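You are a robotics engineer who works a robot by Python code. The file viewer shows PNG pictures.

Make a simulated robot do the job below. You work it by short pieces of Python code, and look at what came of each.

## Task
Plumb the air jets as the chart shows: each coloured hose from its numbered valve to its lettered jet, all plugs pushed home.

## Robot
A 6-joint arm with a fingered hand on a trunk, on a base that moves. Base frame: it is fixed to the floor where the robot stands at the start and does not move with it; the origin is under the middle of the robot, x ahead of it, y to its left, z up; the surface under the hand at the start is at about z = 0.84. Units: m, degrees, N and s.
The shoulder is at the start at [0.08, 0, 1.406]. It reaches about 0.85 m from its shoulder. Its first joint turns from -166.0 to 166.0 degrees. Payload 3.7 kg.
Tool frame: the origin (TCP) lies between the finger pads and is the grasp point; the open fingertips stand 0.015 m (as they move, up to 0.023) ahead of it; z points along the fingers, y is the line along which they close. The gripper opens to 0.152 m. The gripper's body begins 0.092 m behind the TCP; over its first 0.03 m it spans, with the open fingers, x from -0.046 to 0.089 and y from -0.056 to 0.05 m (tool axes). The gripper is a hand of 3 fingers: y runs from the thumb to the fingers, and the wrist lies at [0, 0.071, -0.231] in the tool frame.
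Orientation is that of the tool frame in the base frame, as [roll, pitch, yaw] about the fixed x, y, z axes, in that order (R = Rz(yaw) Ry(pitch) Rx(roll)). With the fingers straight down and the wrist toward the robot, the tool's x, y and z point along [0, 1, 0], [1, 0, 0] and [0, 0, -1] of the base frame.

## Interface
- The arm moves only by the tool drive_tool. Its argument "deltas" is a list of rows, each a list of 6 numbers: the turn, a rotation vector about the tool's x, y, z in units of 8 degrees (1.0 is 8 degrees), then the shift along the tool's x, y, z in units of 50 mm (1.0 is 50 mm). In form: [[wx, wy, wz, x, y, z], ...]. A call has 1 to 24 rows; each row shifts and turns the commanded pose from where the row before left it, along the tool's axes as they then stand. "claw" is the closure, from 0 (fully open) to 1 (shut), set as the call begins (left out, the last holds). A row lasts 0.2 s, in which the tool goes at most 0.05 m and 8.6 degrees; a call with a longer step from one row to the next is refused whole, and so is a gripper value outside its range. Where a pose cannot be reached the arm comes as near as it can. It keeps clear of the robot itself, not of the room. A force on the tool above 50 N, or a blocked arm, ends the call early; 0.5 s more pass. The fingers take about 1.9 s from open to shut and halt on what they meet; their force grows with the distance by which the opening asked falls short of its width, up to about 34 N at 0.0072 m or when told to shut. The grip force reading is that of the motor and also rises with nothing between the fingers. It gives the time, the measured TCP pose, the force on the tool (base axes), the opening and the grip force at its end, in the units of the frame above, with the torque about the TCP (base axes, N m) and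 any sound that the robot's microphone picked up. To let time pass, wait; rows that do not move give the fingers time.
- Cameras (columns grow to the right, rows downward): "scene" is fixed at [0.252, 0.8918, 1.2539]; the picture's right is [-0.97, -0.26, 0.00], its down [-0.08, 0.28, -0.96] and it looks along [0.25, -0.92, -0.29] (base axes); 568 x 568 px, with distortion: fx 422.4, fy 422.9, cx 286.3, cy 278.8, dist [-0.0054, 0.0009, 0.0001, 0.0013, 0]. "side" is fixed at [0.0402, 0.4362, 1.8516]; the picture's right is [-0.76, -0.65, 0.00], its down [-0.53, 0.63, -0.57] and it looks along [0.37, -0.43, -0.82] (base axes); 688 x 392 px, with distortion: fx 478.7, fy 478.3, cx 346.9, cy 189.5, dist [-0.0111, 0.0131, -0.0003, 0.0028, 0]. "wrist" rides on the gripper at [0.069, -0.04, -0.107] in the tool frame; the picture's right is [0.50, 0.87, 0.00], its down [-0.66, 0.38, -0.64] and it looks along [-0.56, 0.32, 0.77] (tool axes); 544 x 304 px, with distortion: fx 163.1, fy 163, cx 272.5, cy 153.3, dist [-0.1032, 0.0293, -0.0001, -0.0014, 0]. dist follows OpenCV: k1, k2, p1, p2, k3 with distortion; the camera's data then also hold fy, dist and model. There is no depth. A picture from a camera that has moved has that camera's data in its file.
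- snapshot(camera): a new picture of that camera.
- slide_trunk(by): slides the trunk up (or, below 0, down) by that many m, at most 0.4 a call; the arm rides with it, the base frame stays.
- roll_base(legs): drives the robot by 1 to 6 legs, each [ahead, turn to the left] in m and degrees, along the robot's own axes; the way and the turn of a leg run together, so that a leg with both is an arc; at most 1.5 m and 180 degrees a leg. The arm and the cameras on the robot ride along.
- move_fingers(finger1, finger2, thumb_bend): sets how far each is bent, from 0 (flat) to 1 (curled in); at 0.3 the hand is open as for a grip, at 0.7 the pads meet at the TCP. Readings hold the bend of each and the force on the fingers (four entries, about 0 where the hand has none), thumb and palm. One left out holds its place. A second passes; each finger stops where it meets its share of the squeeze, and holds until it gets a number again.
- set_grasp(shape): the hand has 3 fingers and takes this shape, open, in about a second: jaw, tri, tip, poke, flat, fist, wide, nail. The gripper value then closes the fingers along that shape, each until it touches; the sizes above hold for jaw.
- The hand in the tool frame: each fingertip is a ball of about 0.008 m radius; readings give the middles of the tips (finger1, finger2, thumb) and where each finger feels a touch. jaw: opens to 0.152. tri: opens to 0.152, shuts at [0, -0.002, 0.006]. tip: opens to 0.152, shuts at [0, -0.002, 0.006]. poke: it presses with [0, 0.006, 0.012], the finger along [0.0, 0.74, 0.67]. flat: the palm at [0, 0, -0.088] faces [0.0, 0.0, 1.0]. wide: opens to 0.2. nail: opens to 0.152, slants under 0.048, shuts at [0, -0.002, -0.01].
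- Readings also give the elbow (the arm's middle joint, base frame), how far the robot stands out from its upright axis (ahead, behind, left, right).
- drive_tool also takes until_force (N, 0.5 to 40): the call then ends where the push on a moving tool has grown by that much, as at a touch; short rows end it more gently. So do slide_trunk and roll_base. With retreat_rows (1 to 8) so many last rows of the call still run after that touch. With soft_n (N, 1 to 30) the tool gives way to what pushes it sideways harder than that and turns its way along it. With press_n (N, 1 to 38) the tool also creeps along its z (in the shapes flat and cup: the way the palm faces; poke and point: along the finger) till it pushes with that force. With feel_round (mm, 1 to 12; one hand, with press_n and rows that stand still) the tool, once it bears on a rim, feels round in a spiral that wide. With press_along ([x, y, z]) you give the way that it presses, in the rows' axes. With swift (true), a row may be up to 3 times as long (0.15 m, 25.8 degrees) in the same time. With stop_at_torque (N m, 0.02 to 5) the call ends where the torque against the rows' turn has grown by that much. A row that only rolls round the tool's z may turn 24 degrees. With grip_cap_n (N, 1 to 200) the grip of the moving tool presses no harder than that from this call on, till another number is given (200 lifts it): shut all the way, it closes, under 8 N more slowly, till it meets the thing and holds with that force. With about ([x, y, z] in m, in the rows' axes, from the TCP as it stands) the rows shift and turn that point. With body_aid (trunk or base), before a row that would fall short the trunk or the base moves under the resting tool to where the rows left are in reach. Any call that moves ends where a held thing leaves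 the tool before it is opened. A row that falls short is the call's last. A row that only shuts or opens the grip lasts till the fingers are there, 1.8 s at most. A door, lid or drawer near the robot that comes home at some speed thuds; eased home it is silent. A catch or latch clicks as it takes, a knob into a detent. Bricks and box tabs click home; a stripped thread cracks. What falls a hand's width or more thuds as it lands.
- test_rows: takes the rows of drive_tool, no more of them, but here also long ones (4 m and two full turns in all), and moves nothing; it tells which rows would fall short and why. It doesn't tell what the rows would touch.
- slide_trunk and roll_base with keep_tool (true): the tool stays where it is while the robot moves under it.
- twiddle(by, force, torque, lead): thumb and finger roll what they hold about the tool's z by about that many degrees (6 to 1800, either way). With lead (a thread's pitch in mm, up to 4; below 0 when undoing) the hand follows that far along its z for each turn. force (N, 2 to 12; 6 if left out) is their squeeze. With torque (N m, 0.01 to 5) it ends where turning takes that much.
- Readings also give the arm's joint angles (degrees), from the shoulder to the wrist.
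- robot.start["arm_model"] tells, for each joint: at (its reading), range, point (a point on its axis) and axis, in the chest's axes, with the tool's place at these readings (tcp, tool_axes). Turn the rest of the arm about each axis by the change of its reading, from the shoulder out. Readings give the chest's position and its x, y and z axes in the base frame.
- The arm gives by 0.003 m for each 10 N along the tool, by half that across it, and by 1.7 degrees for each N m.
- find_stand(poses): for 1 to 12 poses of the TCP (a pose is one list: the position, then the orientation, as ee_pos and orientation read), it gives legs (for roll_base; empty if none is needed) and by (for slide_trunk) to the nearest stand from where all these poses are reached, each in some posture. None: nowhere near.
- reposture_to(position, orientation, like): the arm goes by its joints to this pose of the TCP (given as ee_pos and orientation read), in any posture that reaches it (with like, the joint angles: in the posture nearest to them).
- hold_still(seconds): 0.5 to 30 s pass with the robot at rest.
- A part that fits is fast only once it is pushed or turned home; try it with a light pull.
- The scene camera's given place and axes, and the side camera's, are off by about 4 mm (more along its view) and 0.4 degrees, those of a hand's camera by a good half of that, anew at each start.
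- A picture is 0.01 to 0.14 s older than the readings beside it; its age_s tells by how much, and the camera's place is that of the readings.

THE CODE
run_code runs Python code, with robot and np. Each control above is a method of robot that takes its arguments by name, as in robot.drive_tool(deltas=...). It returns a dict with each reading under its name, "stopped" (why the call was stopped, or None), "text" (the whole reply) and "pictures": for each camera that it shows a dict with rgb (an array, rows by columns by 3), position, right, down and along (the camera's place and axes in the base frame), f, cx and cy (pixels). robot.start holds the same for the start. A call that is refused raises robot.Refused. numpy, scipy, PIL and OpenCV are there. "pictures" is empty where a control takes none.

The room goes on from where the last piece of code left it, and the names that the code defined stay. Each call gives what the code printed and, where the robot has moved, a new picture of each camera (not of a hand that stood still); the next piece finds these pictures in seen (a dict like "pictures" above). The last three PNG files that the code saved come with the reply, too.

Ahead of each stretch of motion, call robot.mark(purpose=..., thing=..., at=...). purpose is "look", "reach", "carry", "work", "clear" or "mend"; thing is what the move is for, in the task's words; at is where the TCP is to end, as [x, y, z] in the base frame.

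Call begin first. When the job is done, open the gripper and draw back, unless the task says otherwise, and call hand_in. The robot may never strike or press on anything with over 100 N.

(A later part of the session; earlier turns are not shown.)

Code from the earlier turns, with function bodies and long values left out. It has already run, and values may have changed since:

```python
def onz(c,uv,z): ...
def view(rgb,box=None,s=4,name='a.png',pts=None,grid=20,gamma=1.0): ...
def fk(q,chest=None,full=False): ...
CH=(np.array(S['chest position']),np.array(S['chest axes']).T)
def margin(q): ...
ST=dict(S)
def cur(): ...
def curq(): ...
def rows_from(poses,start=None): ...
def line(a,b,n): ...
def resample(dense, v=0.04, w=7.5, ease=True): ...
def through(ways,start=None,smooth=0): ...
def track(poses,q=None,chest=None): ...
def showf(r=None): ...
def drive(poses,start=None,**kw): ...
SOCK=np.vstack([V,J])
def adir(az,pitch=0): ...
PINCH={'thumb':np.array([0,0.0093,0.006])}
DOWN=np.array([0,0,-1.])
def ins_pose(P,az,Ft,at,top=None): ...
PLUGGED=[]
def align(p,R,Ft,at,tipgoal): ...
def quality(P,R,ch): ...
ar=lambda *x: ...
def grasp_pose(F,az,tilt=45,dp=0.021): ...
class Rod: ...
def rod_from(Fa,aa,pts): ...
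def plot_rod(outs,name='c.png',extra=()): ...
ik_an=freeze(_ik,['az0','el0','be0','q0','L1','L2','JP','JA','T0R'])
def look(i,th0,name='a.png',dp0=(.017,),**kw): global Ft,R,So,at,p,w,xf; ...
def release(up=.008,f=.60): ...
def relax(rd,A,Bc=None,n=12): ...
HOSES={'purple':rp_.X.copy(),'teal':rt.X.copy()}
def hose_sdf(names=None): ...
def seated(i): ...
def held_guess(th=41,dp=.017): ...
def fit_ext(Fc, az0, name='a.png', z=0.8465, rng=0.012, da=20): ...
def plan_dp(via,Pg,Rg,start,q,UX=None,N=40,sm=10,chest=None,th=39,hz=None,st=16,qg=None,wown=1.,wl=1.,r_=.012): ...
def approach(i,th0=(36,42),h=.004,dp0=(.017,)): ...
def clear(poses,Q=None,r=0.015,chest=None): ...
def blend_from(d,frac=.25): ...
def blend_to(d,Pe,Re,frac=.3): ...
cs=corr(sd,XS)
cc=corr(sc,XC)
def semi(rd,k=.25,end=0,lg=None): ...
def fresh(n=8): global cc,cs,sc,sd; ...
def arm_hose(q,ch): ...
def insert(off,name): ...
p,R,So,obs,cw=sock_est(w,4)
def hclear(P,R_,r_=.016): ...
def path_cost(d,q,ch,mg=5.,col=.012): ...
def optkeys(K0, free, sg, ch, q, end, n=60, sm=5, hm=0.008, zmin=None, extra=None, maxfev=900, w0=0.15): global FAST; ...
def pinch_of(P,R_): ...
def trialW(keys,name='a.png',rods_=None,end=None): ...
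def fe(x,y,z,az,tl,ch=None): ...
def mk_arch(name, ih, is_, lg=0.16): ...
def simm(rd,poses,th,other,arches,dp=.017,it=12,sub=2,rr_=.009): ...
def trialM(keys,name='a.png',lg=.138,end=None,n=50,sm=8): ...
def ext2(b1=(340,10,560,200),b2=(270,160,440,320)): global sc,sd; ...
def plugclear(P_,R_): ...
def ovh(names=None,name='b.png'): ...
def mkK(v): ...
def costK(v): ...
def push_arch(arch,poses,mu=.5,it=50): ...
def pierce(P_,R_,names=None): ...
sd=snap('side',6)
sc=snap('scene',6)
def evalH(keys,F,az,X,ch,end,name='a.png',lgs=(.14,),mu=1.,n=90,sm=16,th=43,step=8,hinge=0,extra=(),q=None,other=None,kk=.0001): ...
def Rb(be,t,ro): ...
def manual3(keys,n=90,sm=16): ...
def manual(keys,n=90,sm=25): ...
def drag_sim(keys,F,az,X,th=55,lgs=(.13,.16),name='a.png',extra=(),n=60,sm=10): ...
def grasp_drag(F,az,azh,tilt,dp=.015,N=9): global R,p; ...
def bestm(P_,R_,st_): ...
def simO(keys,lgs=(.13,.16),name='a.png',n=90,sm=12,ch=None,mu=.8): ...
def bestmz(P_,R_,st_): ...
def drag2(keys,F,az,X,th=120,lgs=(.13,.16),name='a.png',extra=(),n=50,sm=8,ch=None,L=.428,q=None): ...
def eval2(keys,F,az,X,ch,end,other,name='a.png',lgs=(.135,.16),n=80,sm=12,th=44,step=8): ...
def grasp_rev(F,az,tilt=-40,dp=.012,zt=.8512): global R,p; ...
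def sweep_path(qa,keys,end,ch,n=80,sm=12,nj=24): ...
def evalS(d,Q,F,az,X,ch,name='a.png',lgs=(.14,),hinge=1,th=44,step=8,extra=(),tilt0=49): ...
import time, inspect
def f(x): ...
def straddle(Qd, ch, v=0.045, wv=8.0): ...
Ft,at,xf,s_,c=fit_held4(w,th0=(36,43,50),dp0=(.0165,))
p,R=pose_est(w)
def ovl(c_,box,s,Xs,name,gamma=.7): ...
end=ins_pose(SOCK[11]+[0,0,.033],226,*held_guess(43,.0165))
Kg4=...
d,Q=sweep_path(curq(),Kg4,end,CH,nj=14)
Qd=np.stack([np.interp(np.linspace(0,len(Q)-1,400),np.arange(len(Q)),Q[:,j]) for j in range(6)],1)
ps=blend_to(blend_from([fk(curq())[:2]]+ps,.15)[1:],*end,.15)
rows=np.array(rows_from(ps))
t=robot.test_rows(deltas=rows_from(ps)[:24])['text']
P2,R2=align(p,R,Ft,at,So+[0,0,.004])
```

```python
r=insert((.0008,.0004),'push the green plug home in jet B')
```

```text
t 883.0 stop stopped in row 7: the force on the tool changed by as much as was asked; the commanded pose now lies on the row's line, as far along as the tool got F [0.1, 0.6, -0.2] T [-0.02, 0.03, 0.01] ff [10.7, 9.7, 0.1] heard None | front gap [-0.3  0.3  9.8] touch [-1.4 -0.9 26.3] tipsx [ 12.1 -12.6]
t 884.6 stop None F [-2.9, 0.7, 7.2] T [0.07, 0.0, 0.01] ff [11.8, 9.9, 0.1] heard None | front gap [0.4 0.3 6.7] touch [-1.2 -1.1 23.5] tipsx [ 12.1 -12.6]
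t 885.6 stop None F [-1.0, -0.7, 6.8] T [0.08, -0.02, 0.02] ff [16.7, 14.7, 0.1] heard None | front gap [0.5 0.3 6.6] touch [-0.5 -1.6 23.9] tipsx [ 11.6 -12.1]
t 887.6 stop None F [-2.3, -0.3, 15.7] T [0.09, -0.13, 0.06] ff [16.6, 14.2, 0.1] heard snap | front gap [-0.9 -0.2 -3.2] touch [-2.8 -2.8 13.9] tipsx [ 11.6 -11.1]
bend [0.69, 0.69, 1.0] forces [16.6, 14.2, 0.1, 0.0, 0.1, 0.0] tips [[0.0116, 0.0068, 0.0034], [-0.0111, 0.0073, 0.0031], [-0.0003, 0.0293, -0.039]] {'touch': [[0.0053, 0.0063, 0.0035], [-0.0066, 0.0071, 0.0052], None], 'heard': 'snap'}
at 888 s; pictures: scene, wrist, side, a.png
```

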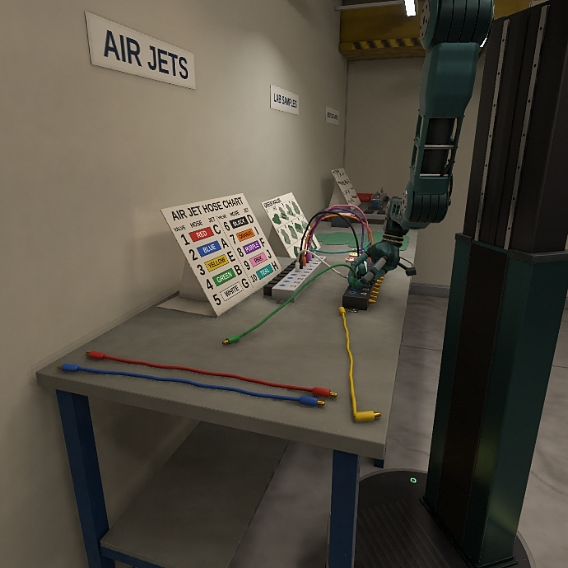

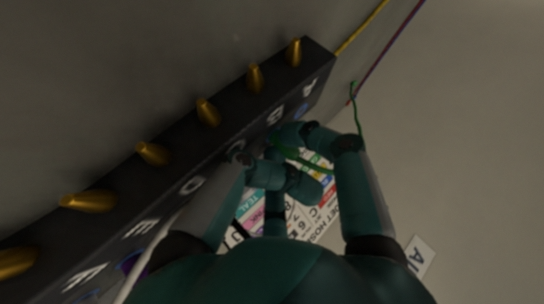

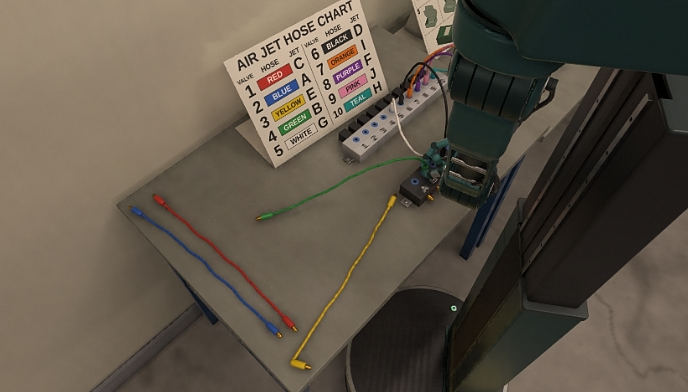

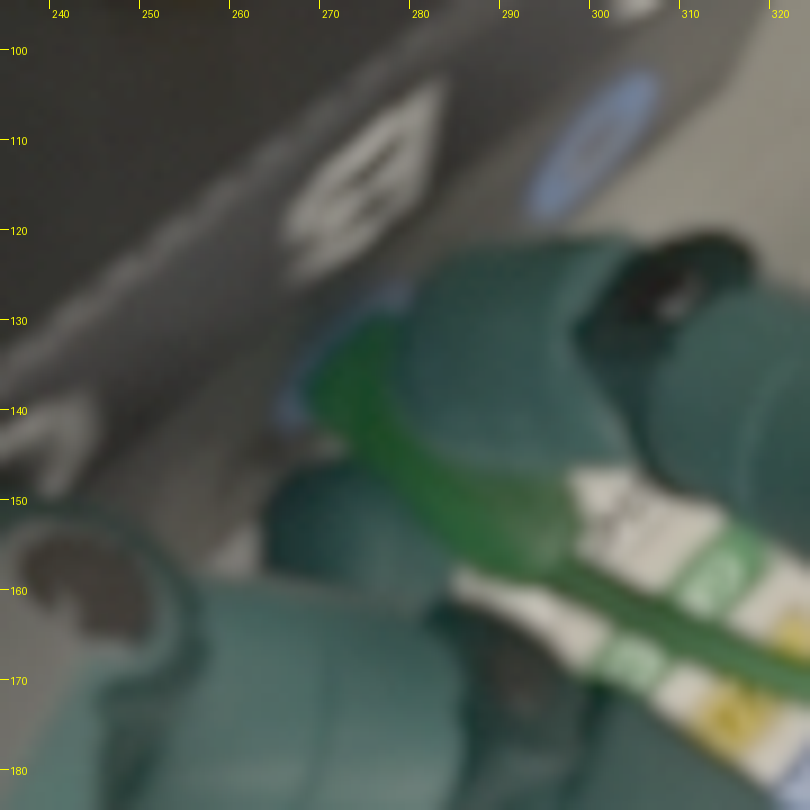

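```python
r=release(.005,.645); PLUGGED.append(11)
fresh(8)
F0=onz(cs,(259.5,218),.8465); print(F0)
Fg2,azg2=fit_ext(F0,55,'a.png',rng=.008,da=20)
view(sd['rgb'],(230,80,470,240),5,'b.png',gamma=.8); view(sc['rgb'],(210,190,420,360),6,'c.png',gamma=.8)
```

```text
t 889.0 stop None F [-4.6, -1.7, 3.5] T [0.03, -0.04, 0.02] ff [18.0, 15.4, 0.0] heard None | front gap [-0.6 -0.2 -3.2] touch [-3.2 -1.9 14.2] tipsx [ 11.3 -10.5]
bend [0.64, 0.64, 1.0] forces [0.1, 0.0, 0.0, 0.1, 0.0, 0.0] tips [[0.0173, 0.0102, 0.006], [-0.0173, 0.0102, 0.0065], [0.0003, 0.0297, -0.0416]] {}
[0.5943 0.1044 0.8465]
[0.5938 0.1005 0.8465] 57.8 0.74
at 890 s; pictures: scene, wrist, side, a.png, b.png, c.png
```

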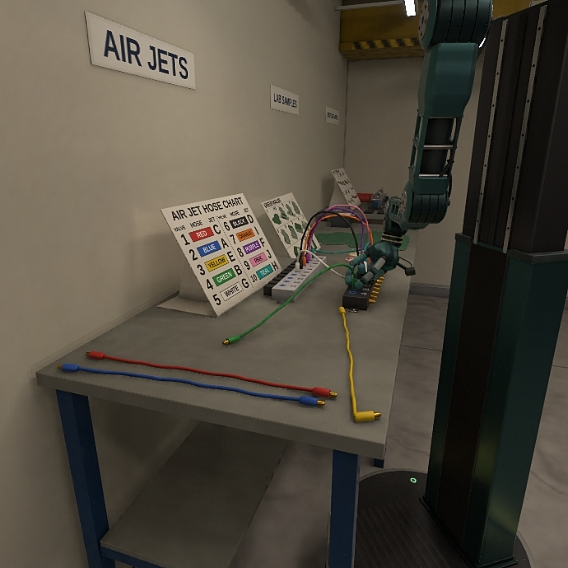

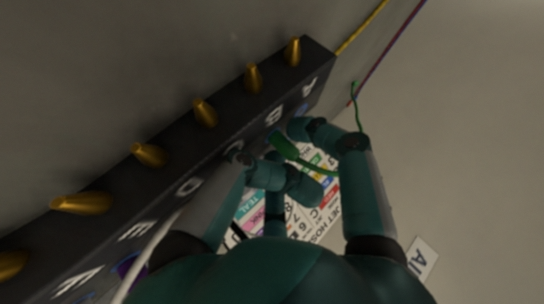

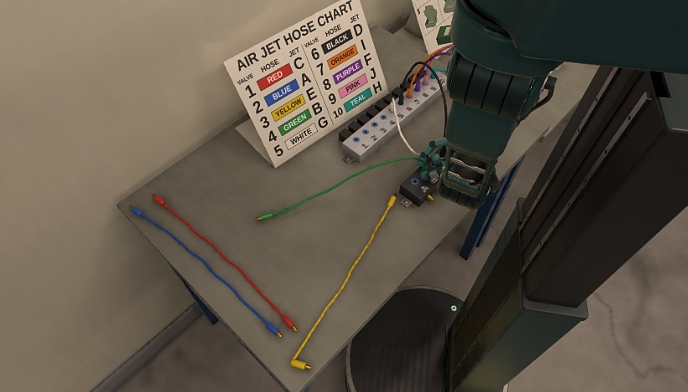

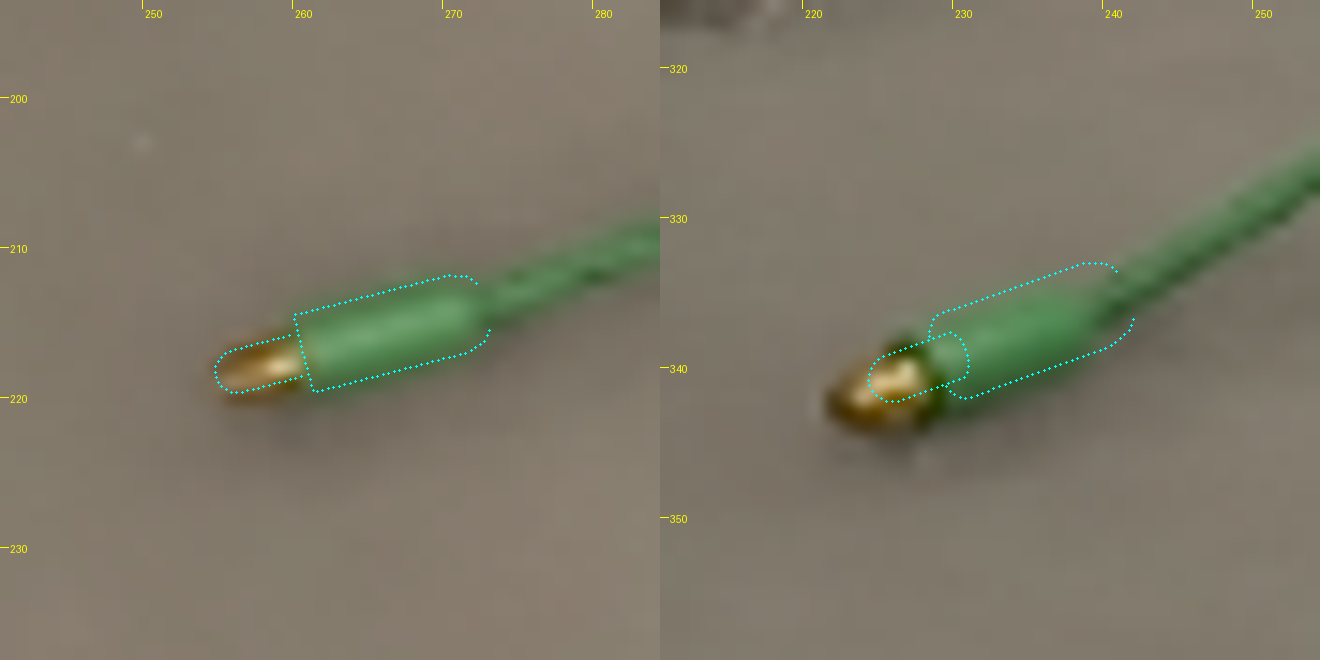

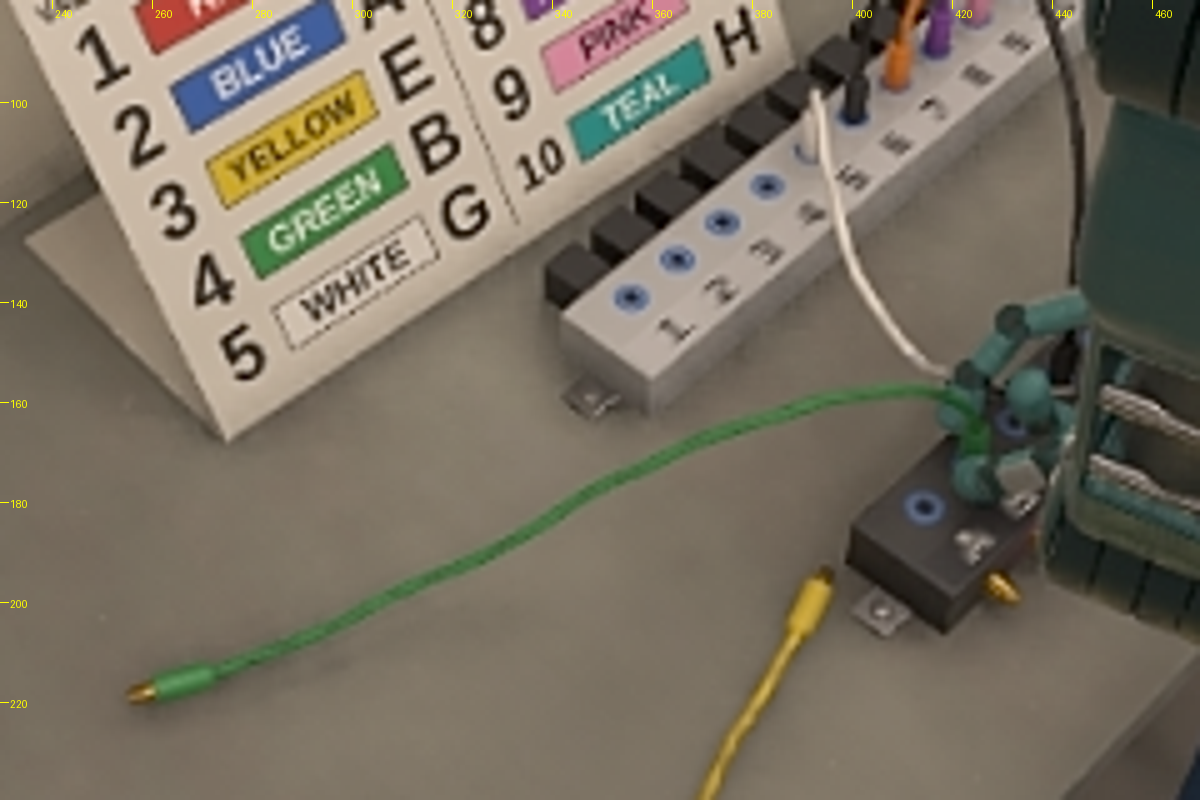

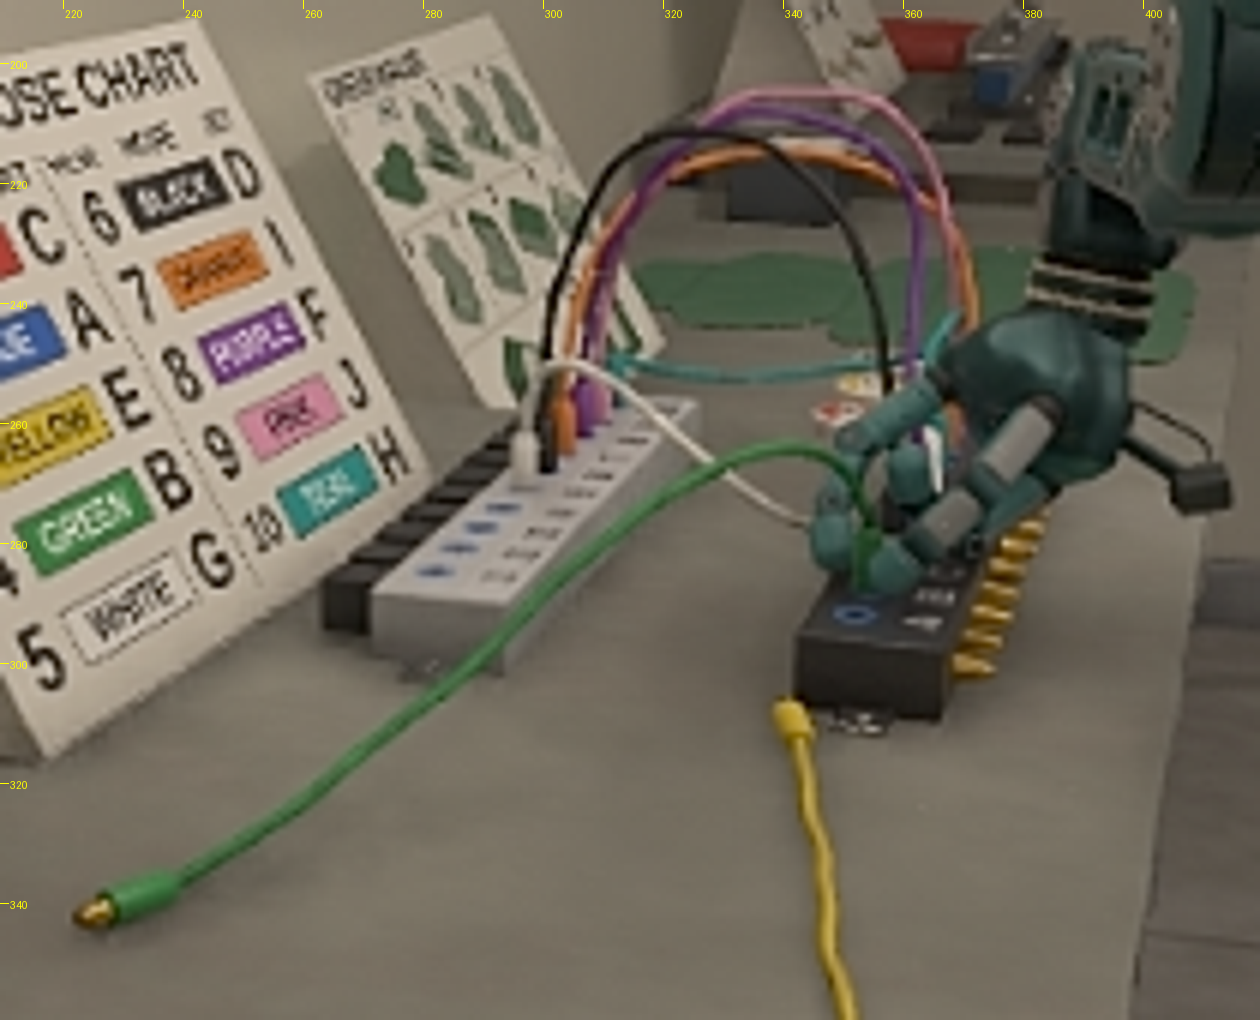

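```python
Fg2=Fg2+ar(.003,.004,0)
Xa=np.array([SOCK[11]+[0,0,.06],SOCK[11]+adir(56)*.05+[0,0,.085],SOCK[11]+adir(56)*.15+[0,0,.04],Fg2-adir(azg2)*.12+[0,0,.0],Fg2-adir(azg2)*.029,Fg2+adir(azg2)*.015])
res=[]
for lg in (.10,.115,.13,.145):
    rd=Rod(rod_from(SOCK[11],DOWN,Xa),lg,.15,.9,.428); semi(rd,.0001,1); relax(rd,seated(11),(Fg2,adir(azg2)),12); res.append(rd.X.copy())
ovl(cc,(210,240,380,360),7,res,'a.png'); ovl(cs,(240,130,450,230),6,res,'b.png')
```

```text
at 890 s; pictures: a.png, b.png
```

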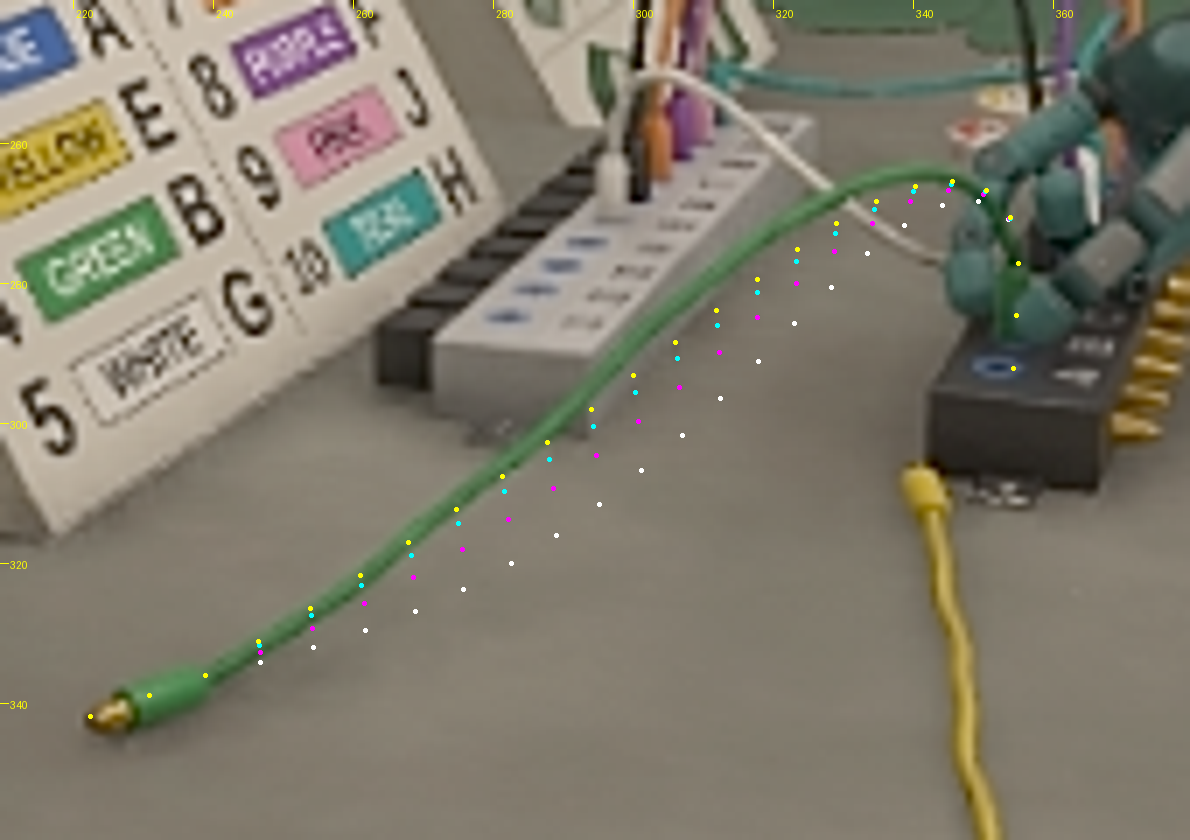

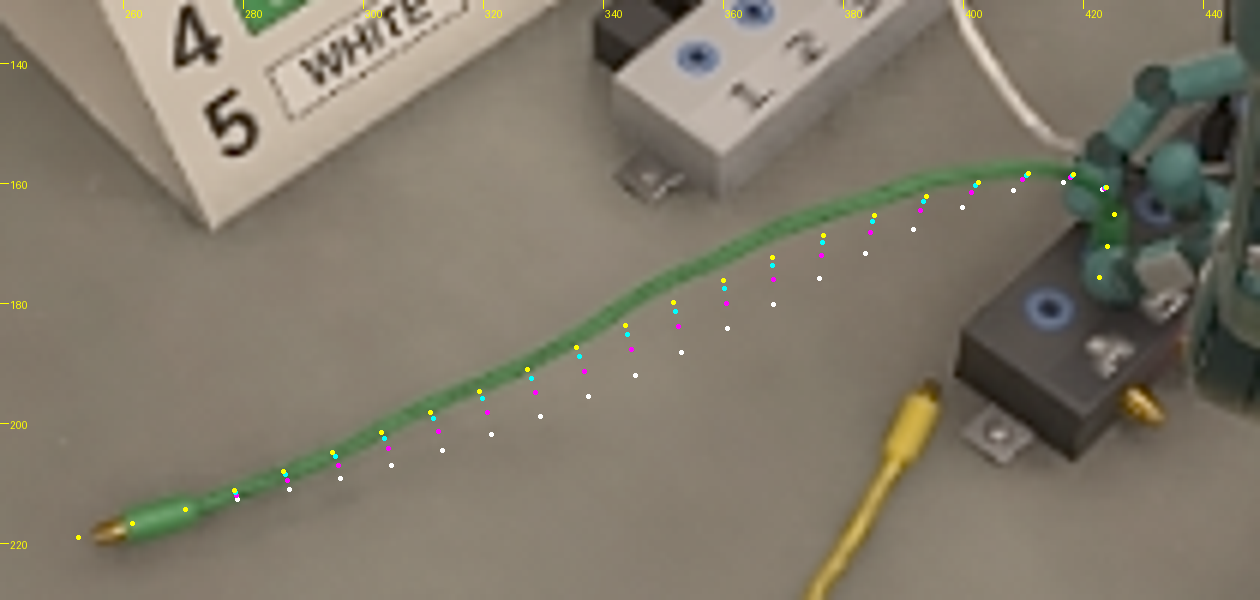

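```python
HOSES['green']=res[3]+np.r_[np.zeros(3),np.sin(np.linspace(0,np.pi,len(res[3])-6)),np.zeros(3)][:,None]*ar(0,0,.006); hzf=hose_sdf()
Pt,Rt=grasp_pose(Fg2,azg2,48,.017); print(quality(Pt,Rt,CH)); Pt=Pt+[0,0,.028]; m_,qg_,_=quality(Pt,Rt,CH); print(m_,np.round(qg_),[np.round(x) for x in ik_an(Pt,Rt,CH)])
p,R=cur()
for dv in ([0,0,.02],[0,0,.04],[-.01,-.01,.04],[0,0,.06],[-.01,-.005,.06]):
    print(dv,hclear(p+dv,R,.018),round(float(quality(p+dv,R,CH)[0]),1))
p2=p+[0,0,.04]; qs=track([(p2,R)])[0]
d=plan_dp([ar(.36,-.235,1.0),ar(.43,-.12,1.03),ar(.53,.03,.97)],Pt,Rt,(p2,R),qs,None,N=32,qg=qg_,hz=hzf,r_=.018)[0]
Qd=track(d,q=qs); print(np.round(Qd[::3])); print([hclear(*x,.018)[0] for x in d[::2]],min(arm_hose(q_,CH) for q_ in Qd))
```

```text
(np.float64(23.191161869567047), array([ 46.0831,  11.0425,  43.1912,  98.4672, -75.1018,  53.4201]), np.float64(0.07102699768815762))
37.815145360549415 [ 46.   6.  58.  96. -74.  63.] [array([ 46.,   6.,  58.,  96., -74.,  63.])]
[0, 0, 0.02] (-0.007, 21, {'plugs': -0.001}) 16.9
[0, 0, 0.04] (-0.006, 18, {}) 12.6
[-0.01, -0.01, 0.04] (-0.005, 18, {}) 12.6
[0, 0, 0.06] (0.001, 17, {}) 8.3
[-0.01, -0.005, 0.06] (0.006, 17, {}) 8.1
dp cost 26.4
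[[ 109.    7.   88.   10. -102. -122.]
 [ 110.    5.   93.   11. -104. -119.]
 [ 111.    3.   97.   13. -105. -116.]
 [ 112.    1.  101.   14. -105. -113.]
 [ 114.   -1.  105.   15. -106. -110.]
 [ 115.   -3.  109.   16. -107. -107.]
 [ 115.   -5.  112.   17. -107. -104.]
 [ 116.   -7.  116.   18. -108. -100.]
 [ 116.   -8.  118.   19. -108.  -96.]
 [ 116.  -11.  121.   19. -108.  -92.]
 [ 115.  -13.  123.   19. -108.  -88.]
 [ 113.  -15.  125.   20. -107.  -83.]
 [ 112.  -16.  127.   20. -107.  -79.]
 [ 110.  -18.  128.   20. -107.  -74.]
 [ 108.  -20.  130.   20. -107.  -69.]
 [ 106.  -21.  131.   21. -107.  -63.]
 [ 103.  -22.  132.   21. -107.  -58.]
 [ 100.  -23.  133.   22. -108.  -52.]
 [  97.  -24.  134.   23. -108.  -46.]
 [  94.  -25.  135.   23. -108.  -40.]
 [  91.  -26.  136.   24. -108.  -34.]
 [  88.  -26.  137.   26. -108.  -27.]
 [  85.  -26.  137.   27. -108.  -21.]
 [  82.  -26.  137.   28. -108.  -15.]
 [  79.  -26.  136.   29. -108.   -9.]
 [  76.  -25.  135.   31. -108.   -3.]
 [  73.  -25.  135.   32. -107.    2.]
 [  70.  -24.  134.   34. -107.    8.]
 [  68.  -23.  133.   36. -107.   13.]
 [  66.  -22.  132.   38. -106.   18.]
 [  64.  -21.  130.   40. -106.   23.]
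 [  62.  -20.  129.   42. -105.   28.]
 [  60.  -19.  128.   44. -105.   32.]
 [  59.  -18.  126.   46. -104.   37.]
 [  58.  -17.  124.   48. -103.   41.]
 [  57.  -16.  122.   50. -102.   44.]
 [  56.  -15.  121.   53. -101.   48.]
 [  55.  -14.  118.   55. -100.   51.]
 [  54.  -13.  116.   57.  -98.   54.]
 [  53.  -12.  114.   59.  -97.   56.]
 [  52.  -11.  111.   62.  -95.   59.]
 [  52.  -10.  109.   64.  -93.   61.]
 [  51.   -9.  105.   66.  -92.   62.]
 [  51.   -7.  102.   69.  -90.   63.]
 [  51.   -6.   98.   71.  -88.   64.]
 [  50.   -5.   94.   73.  -87.   65.]
 [  50.   -4.   90.   76.  -85.   65.]
 [  50.   -3.   86.   78.  -83.   66.]
 [  49.   -2.   82.   81.  -82.   66.]
 [  49.   -0.   78.   84.  -80.   66.]
 [  48.    1.   73.   87.  -79.   65.]
 [  48.    3.   68.   89.  -77.   65.]
 [  47.    4.   63.   93.  -75.   64.]
 [  46.    6.   58.   96.  -74.   63.]]
[-0.006, -0.003, 0.001, 0.004, 0.009, 0.012, 0.015, 0.02, 0.024, 0.029, 0.033, 0.037, 0.04, 0.043, 0.046, 0.048, 0.049, 0.05, 0.052, 0.054, 0.054, 0.055, 0.056, 0.057, 0.058, 0.059, 0.061, 0.062, 0.064, 0.066, 0.068, 0.069, 0.071, 0.072, 0.071, 0.071, 0.069, 0.068, 0.066, 0.065, 0.064, 0.063, 0.062, 0.062, 0.061, 0.06, 0.06, 0.06, 0.059, 0.059, 0.059, 0.059, 0.059, 0.059, 0.06, 0.06, 0.06, 0.061, 0.061, 0.061, 0.062, 0.061, 0.06, 0.059, 0.057, 0.054, 0.052, 0.05, 0.048, 0.046, 0.044, 0.041, 0.039, 0.037, 0.035, 0.033, 0.03, 0.028, 0.022, 0.016] 0.016
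at 890 s; pictures: none, as the robot has not moved
```

```python
d_tail=d; p2_=p2
import copy
def mkarch(name,i0,i1,hinge,lg=.14):
    rd=Rod(HOSES[name].copy(),lg,.15,.9,.428); semi(rd,.0001,hinge); return [rd,seated(i0),seated(i1)]
def sim2(keys,F,az,Xs,other,arches,ch,end,lg=.145,th=40,hinge=0,n=70,sm=10,name='a.png',tilt0=48,step=8,post=True,plot=True,dd=None):
    d=dd or blend_to(manual(keys,n=n,sm=sm),*end,.12); qe=quality(*d[-1],ch)[1]; Qr=track(d[::-1],q=qe,chest=ch)[::-1]
    print('margins',np.round([margin(x) for x in Qr[::step]]),'q3min',np.round(np.nanmin(Qr[:,2])),clear(d,Qr,.016,ch),'q0',np.round(Qr[0]),'qe',np.round(Qr[-1]))
    rd=Rod(Xs.copy(),lg,.15,.9,.428); semi(rd,.0001,hinge); ar_=copy.deepcopy(arches)
    P0,R0=grasp_pose(F,az,tilt0,.017); pre=line((P0,R0),d[0],max(2,int(np.linalg.norm(P0-d[0][0])/.012)))
    fin=[(d[-1][0]-[0,0,.033*k/4],d[-1][1]) for k in range(1,5)] if post else []
    o=simm(rd,pre+d+fin+[(fin or d)[-1]]*4,th,other,ar_)
    for x in o[len(pre)::step]+[o[-1]]:
        X_=x[2]; print('  ',np.round(x[0],3),'mid',np.round(X_[12],3),'top %.3f'%X_[:,2].max(),[np.round(a[12],3).tolist() for a in x[3]])
    if plot: plot_rod(o[::7]+[o[-1]],name,extra=[v for k,v in HOSES.items()]+o[-1][3]+[o[-1][2]])
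    return d,o,rd,ar_
AW=mkarch('white',4,16,1); AK=mkarch('black',5,13,0)
endV=ins_pose(SOCK[3]+[0,0,.033],95,*held_guess(41,.0165)); pv=endV[0]+endV[1]@PINCH['thumb']
pg=Fg2-adir(azg2)*.017
Kv4=[(pg+[0,0,.02],azg2,48),(pg+[-.003,-.02,.08],60,44),(ar(.585,-.02,.975),62,22),(ar(.59,-.13,.995),62,-6),(ar(.588,-.22,.99),70,-28),(ar(.575,-.29,.975),84,-42),(ar(.559,-.326,.948),93,-48),(pv,95,-49)]
t0=time.time()
d2,o,rdg,ars=sim2(Kv4,Fg2,azg2,HOSES['green'][::-1],seated(11),[AW,AK],CH,endV); print(time.time()-t0)
```

```text
margins [41. 38. 31. 21. 13.  7.  6.  9. 17.] q3min 54.0 {'table': (0.0176, 0, 0), 'valve': (0.0385, 69, 0), 'plugs': (0.0285, 69, 4)} q0 [ 46.   7.  54.  96. -74.  61.] qe [ 60.  19.  75.  -1. -94.  56.]
   [0.587 0.09  0.877] mid [ 0.466 -0.093  0.921] top 0.952 [[0.425, -0.276, 0.977], [0.483, -0.28, 1.031]]
   [0.585 0.069 0.931] mid [ 0.459 -0.11   0.977] top 0.987 [[0.425, -0.275, 0.976], [0.487, -0.274, 1.025]]
   [0.586 0.023 0.963] mid [ 0.449 -0.14   1.03 ] top 1.030 [[0.424, -0.275, 0.976], [0.488, -0.272, 1.023]]
   [ 0.588 -0.029  0.986] mid [ 0.416 -0.144  1.056] top 1.056 [[0.424, -0.275, 0.976], [0.489, -0.27, 1.021]]
   [ 0.592 -0.085  0.996] mid [ 0.391 -0.12   1.04 ] top 1.040 [[0.424, -0.275, 0.976], [0.49, -0.269, 1.019]]
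   [ 0.593 -0.142  1.   ] mid [ 0.409 -0.116  1.033] top 1.035 [[0.424, -0.275, 0.976], [0.49, -0.268, 1.017]]
   [ 0.591 -0.2    0.994] mid [ 0.418 -0.132  1.041] top 1.042 [[0.423, -0.275, 0.976], [0.491, -0.267, 1.016]]
   [ 0.581 -0.257  0.981] mid [ 0.442 -0.145  1.037] top 1.037 [[0.423, -0.275, 0.976], [0.492, -0.265, 1.014]]
   [ 0.563 -0.305  0.953] mid [ 0.452 -0.169  1.039] top 1.039 [[0.423, -0.275, 0.976], [0.487, -0.263, 1.015]]
   [ 0.555 -0.316  0.898] mid [ 0.462 -0.176  1.012] top 1.022 [[0.422, -0.276, 0.976], [0.49, -0.266, 1.013]]
   [ 0.555 -0.316  0.89 ] mid [ 0.466 -0.174  1.003] top 1.016 [[0.422, -0.276, 0.976], [0.491, -0.266, 1.013]]
2.116485595703125
at 890 s; pictures: a.png
```

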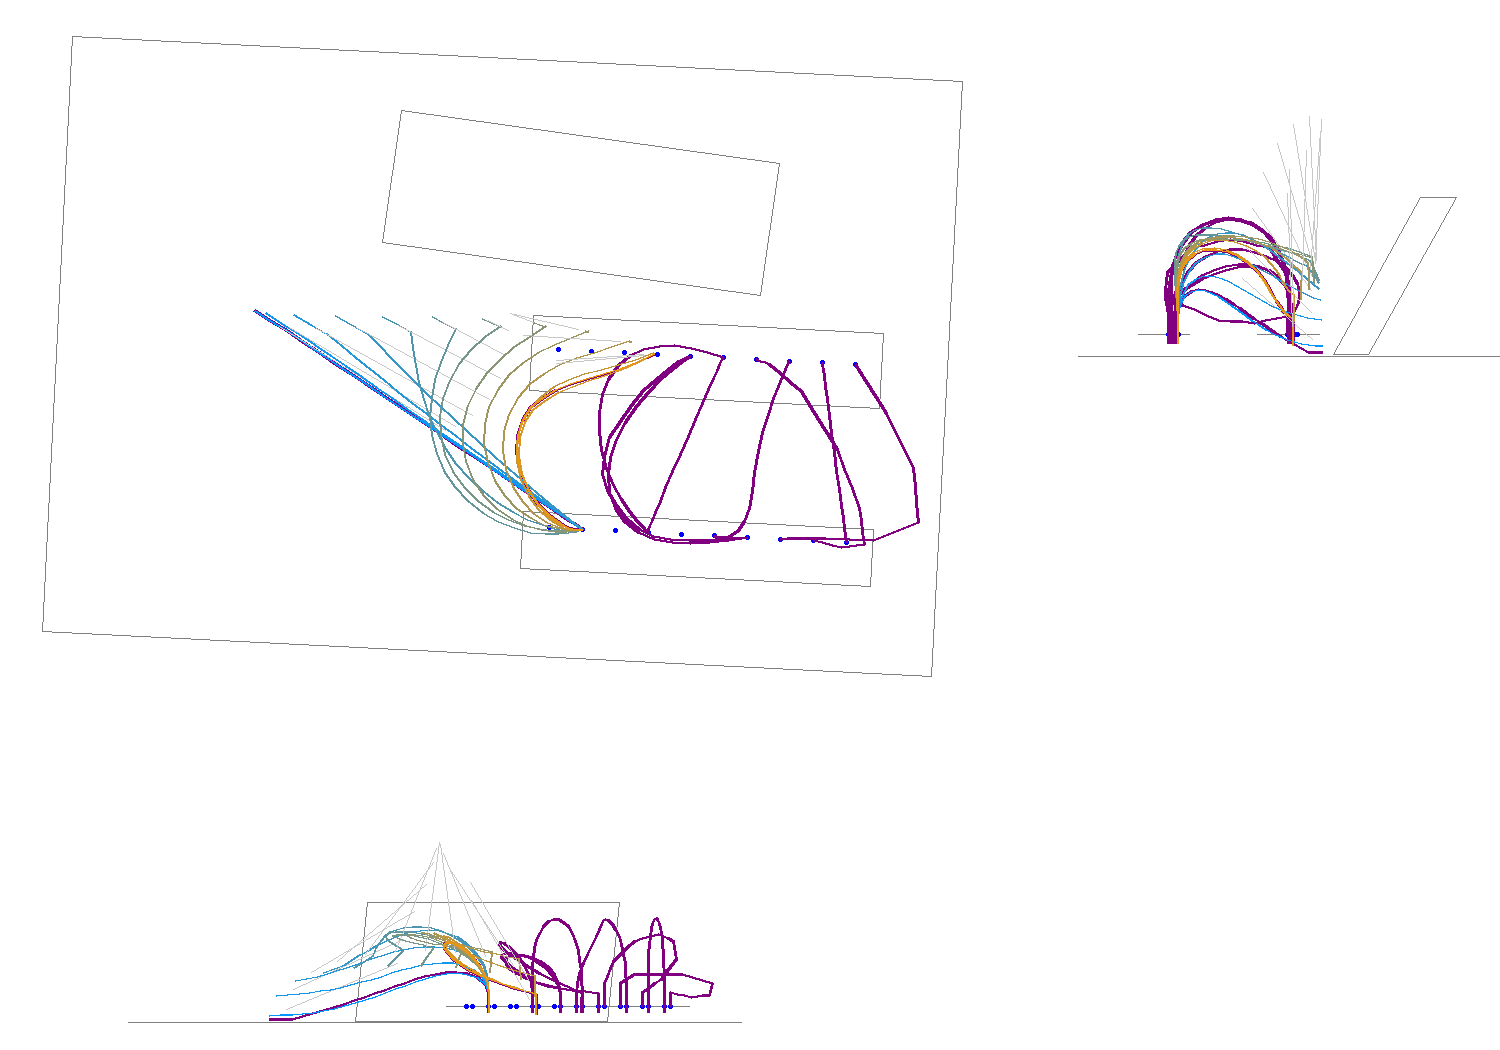

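```python
AK=mkarch('black',5,13,0,.18)
Kv4=[(pg+[0,0,.02],azg2,48),(pg+[-.003,-.02,.09],58,46),(ar(.595,-.01,1.02),58,34),(ar(.615,-.12,1.08),65,5),(ar(.625,-.23,1.09),88,-30),(ar(.605,-.33,1.075),100,-48),(ar(.575,-.355,1.02),100,-52),(ar(.558,-.338,.96),96,-50),(pv,95,-49)]
for lg in (.145,.125):
    d2,o,rdg,ars=sim2(Kv4,Fg2,azg2,HOSES['green'][::-1],seated(11),[AW,AK],CH,endV,lg=lg,name='a.png' if lg>.14 else 'b.png')
```

```text
margins [ 41.  38.  29.  15.  -2. -12.  -7.   7.  17.] q3min 54.0 {'table': (0.0176, 0, 0), 'valve': (0.0385, 69, 0), 'plugs': (0.0285, 69, 4)} q0 [ 46.   7.  54.  96. -74.  61.] qe [ 60.  19.  75.  -1. -94.  56.]
   [0.587 0.09  0.877] mid [ 0.466 -0.093  0.921] top 0.952 [[0.425, -0.278, 0.978], [0.454, -0.358, 1.062]]
   [0.586 0.062 0.952] mid [ 0.456 -0.115  0.991] top 0.997 [[0.424, -0.277, 0.978], [0.454, -0.357, 1.062]]
   [0.594 0.009 1.011] mid [ 0.443 -0.151  1.048] top 1.049 [[0.424, -0.277, 0.978], [0.454, -0.357, 1.062]]
   [ 0.606 -0.054  1.056] mid [ 0.406 -0.143  1.062] top 1.069 [[0.424, -0.277, 0.978], [0.454, -0.357, 1.062]]
   [ 0.618 -0.123  1.087] mid [ 0.43  -0.114  1.018] top 1.088 [[0.424, -0.277, 0.978], [0.454, -0.357, 1.062]]
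   [ 0.624 -0.2    1.091] mid [ 0.446 -0.142  1.043] top 1.099 [[0.424, -0.277, 0.978], [0.454, -0.357, 1.062]]
   [ 0.612 -0.278  1.082] mid [ 0.441 -0.185  1.074] top 1.097 [[0.424, -0.278, 0.978], [0.454, -0.357, 1.062]]
   [ 0.586 -0.333  1.041] mid [ 0.424 -0.234  1.094] top 1.109 [[0.424, -0.278, 0.978], [0.454, -0.357, 1.062]]
   [ 0.561 -0.33   0.97 ] mid [ 0.423 -0.26   1.09 ] top 1.095 [[0.424, -0.278, 0.978], [0.454, -0.358, 1.062]]
   [ 0.555 -0.316  0.898] mid [ 0.456 -0.28   1.065] top 1.065 [[0.424, -0.278, 0.978], [0.454, -0.358, 1.062]]
   [ 0.555 -0.316  0.89 ] mid [ 0.46  -0.281  1.061] top 1.061 [[0.424, -0.278, 0.978], [0.454, -0.358, 1.062]]
margins [ 41.  38.  29.  15.  -2. -12.  -7.   7.  17.] q3min 54.0 {'table': (0.0176, 0, 0), 'valve': (0.0385, 69, 0), 'plugs': (0.0285, 69, 4)} q0 [ 46.   7.  54.  96. -74.  61.] qe [ 60.  19.  75.  -1. -94.  56.]
   [0.587 0.09  0.877] mid [ 0.465 -0.093  0.914] top 0.950 [[0.425, -0.278, 0.978], [0.454, -0.358, 1.062]]
   [0.586 0.062 0.952] mid [ 0.429 -0.09   0.953] top 0.975 [[0.424, -0.277, 0.978], [0.454, -0.357, 1.062]]
   [0.594 0.009 1.011] mid [ 0.408 -0.085  0.963] top 1.003 [[0.424, -0.277, 0.978], [0.454, -0.357, 1.062]]
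   [ 0.606 -0.054  1.056] mid [ 0.419 -0.09   0.974] top 1.052 [[0.424, -0.277, 0.978], [0.454, -0.357, 1.062]]
   [ 0.618 -0.123  1.087] mid [ 0.449 -0.106  0.985] top 1.088 [[0.424, -0.277, 0.978], [0.454, -0.357, 1.062]]
   [ 0.624 -0.2    1.091] mid [ 0.469 -0.131  1.007] top 1.099 [[0.424, -0.277, 0.978], [0.454, -0.357, 1.062]]
   [ 0.612 -0.278  1.082] mid [ 0.506 -0.168  0.987] top 1.093 [[0.424, -0.278, 0.978], [0.454, -0.357, 1.062]]
   [ 0.586 -0.333  1.041] mid [ 0.515 -0.186  0.973] top 1.054 [[0.424, -0.278, 0.978], [0.454, -0.357, 1.062]]
   [ 0.561 -0.33   0.97 ] mid [ 0.504 -0.168  0.945] top 0.982 [[0.424, -0.278, 0.978], [0.454, -0.358, 1.062]]
   [ 0.555 -0.316  0.898] mid [ 0.49  -0.154  0.923] top 0.966 [[0.424, -0.278, 0.978], [0.454, -0.358, 1.062]]
   [ 0.555 -0.316  0.89 ] mid [ 0.49  -0.155  0.921] top 0.966 [[0.424, -0.278, 0.978], [0.454, -0.358, 1.062]]
at 890 s; pictures: a.png, b.png
```

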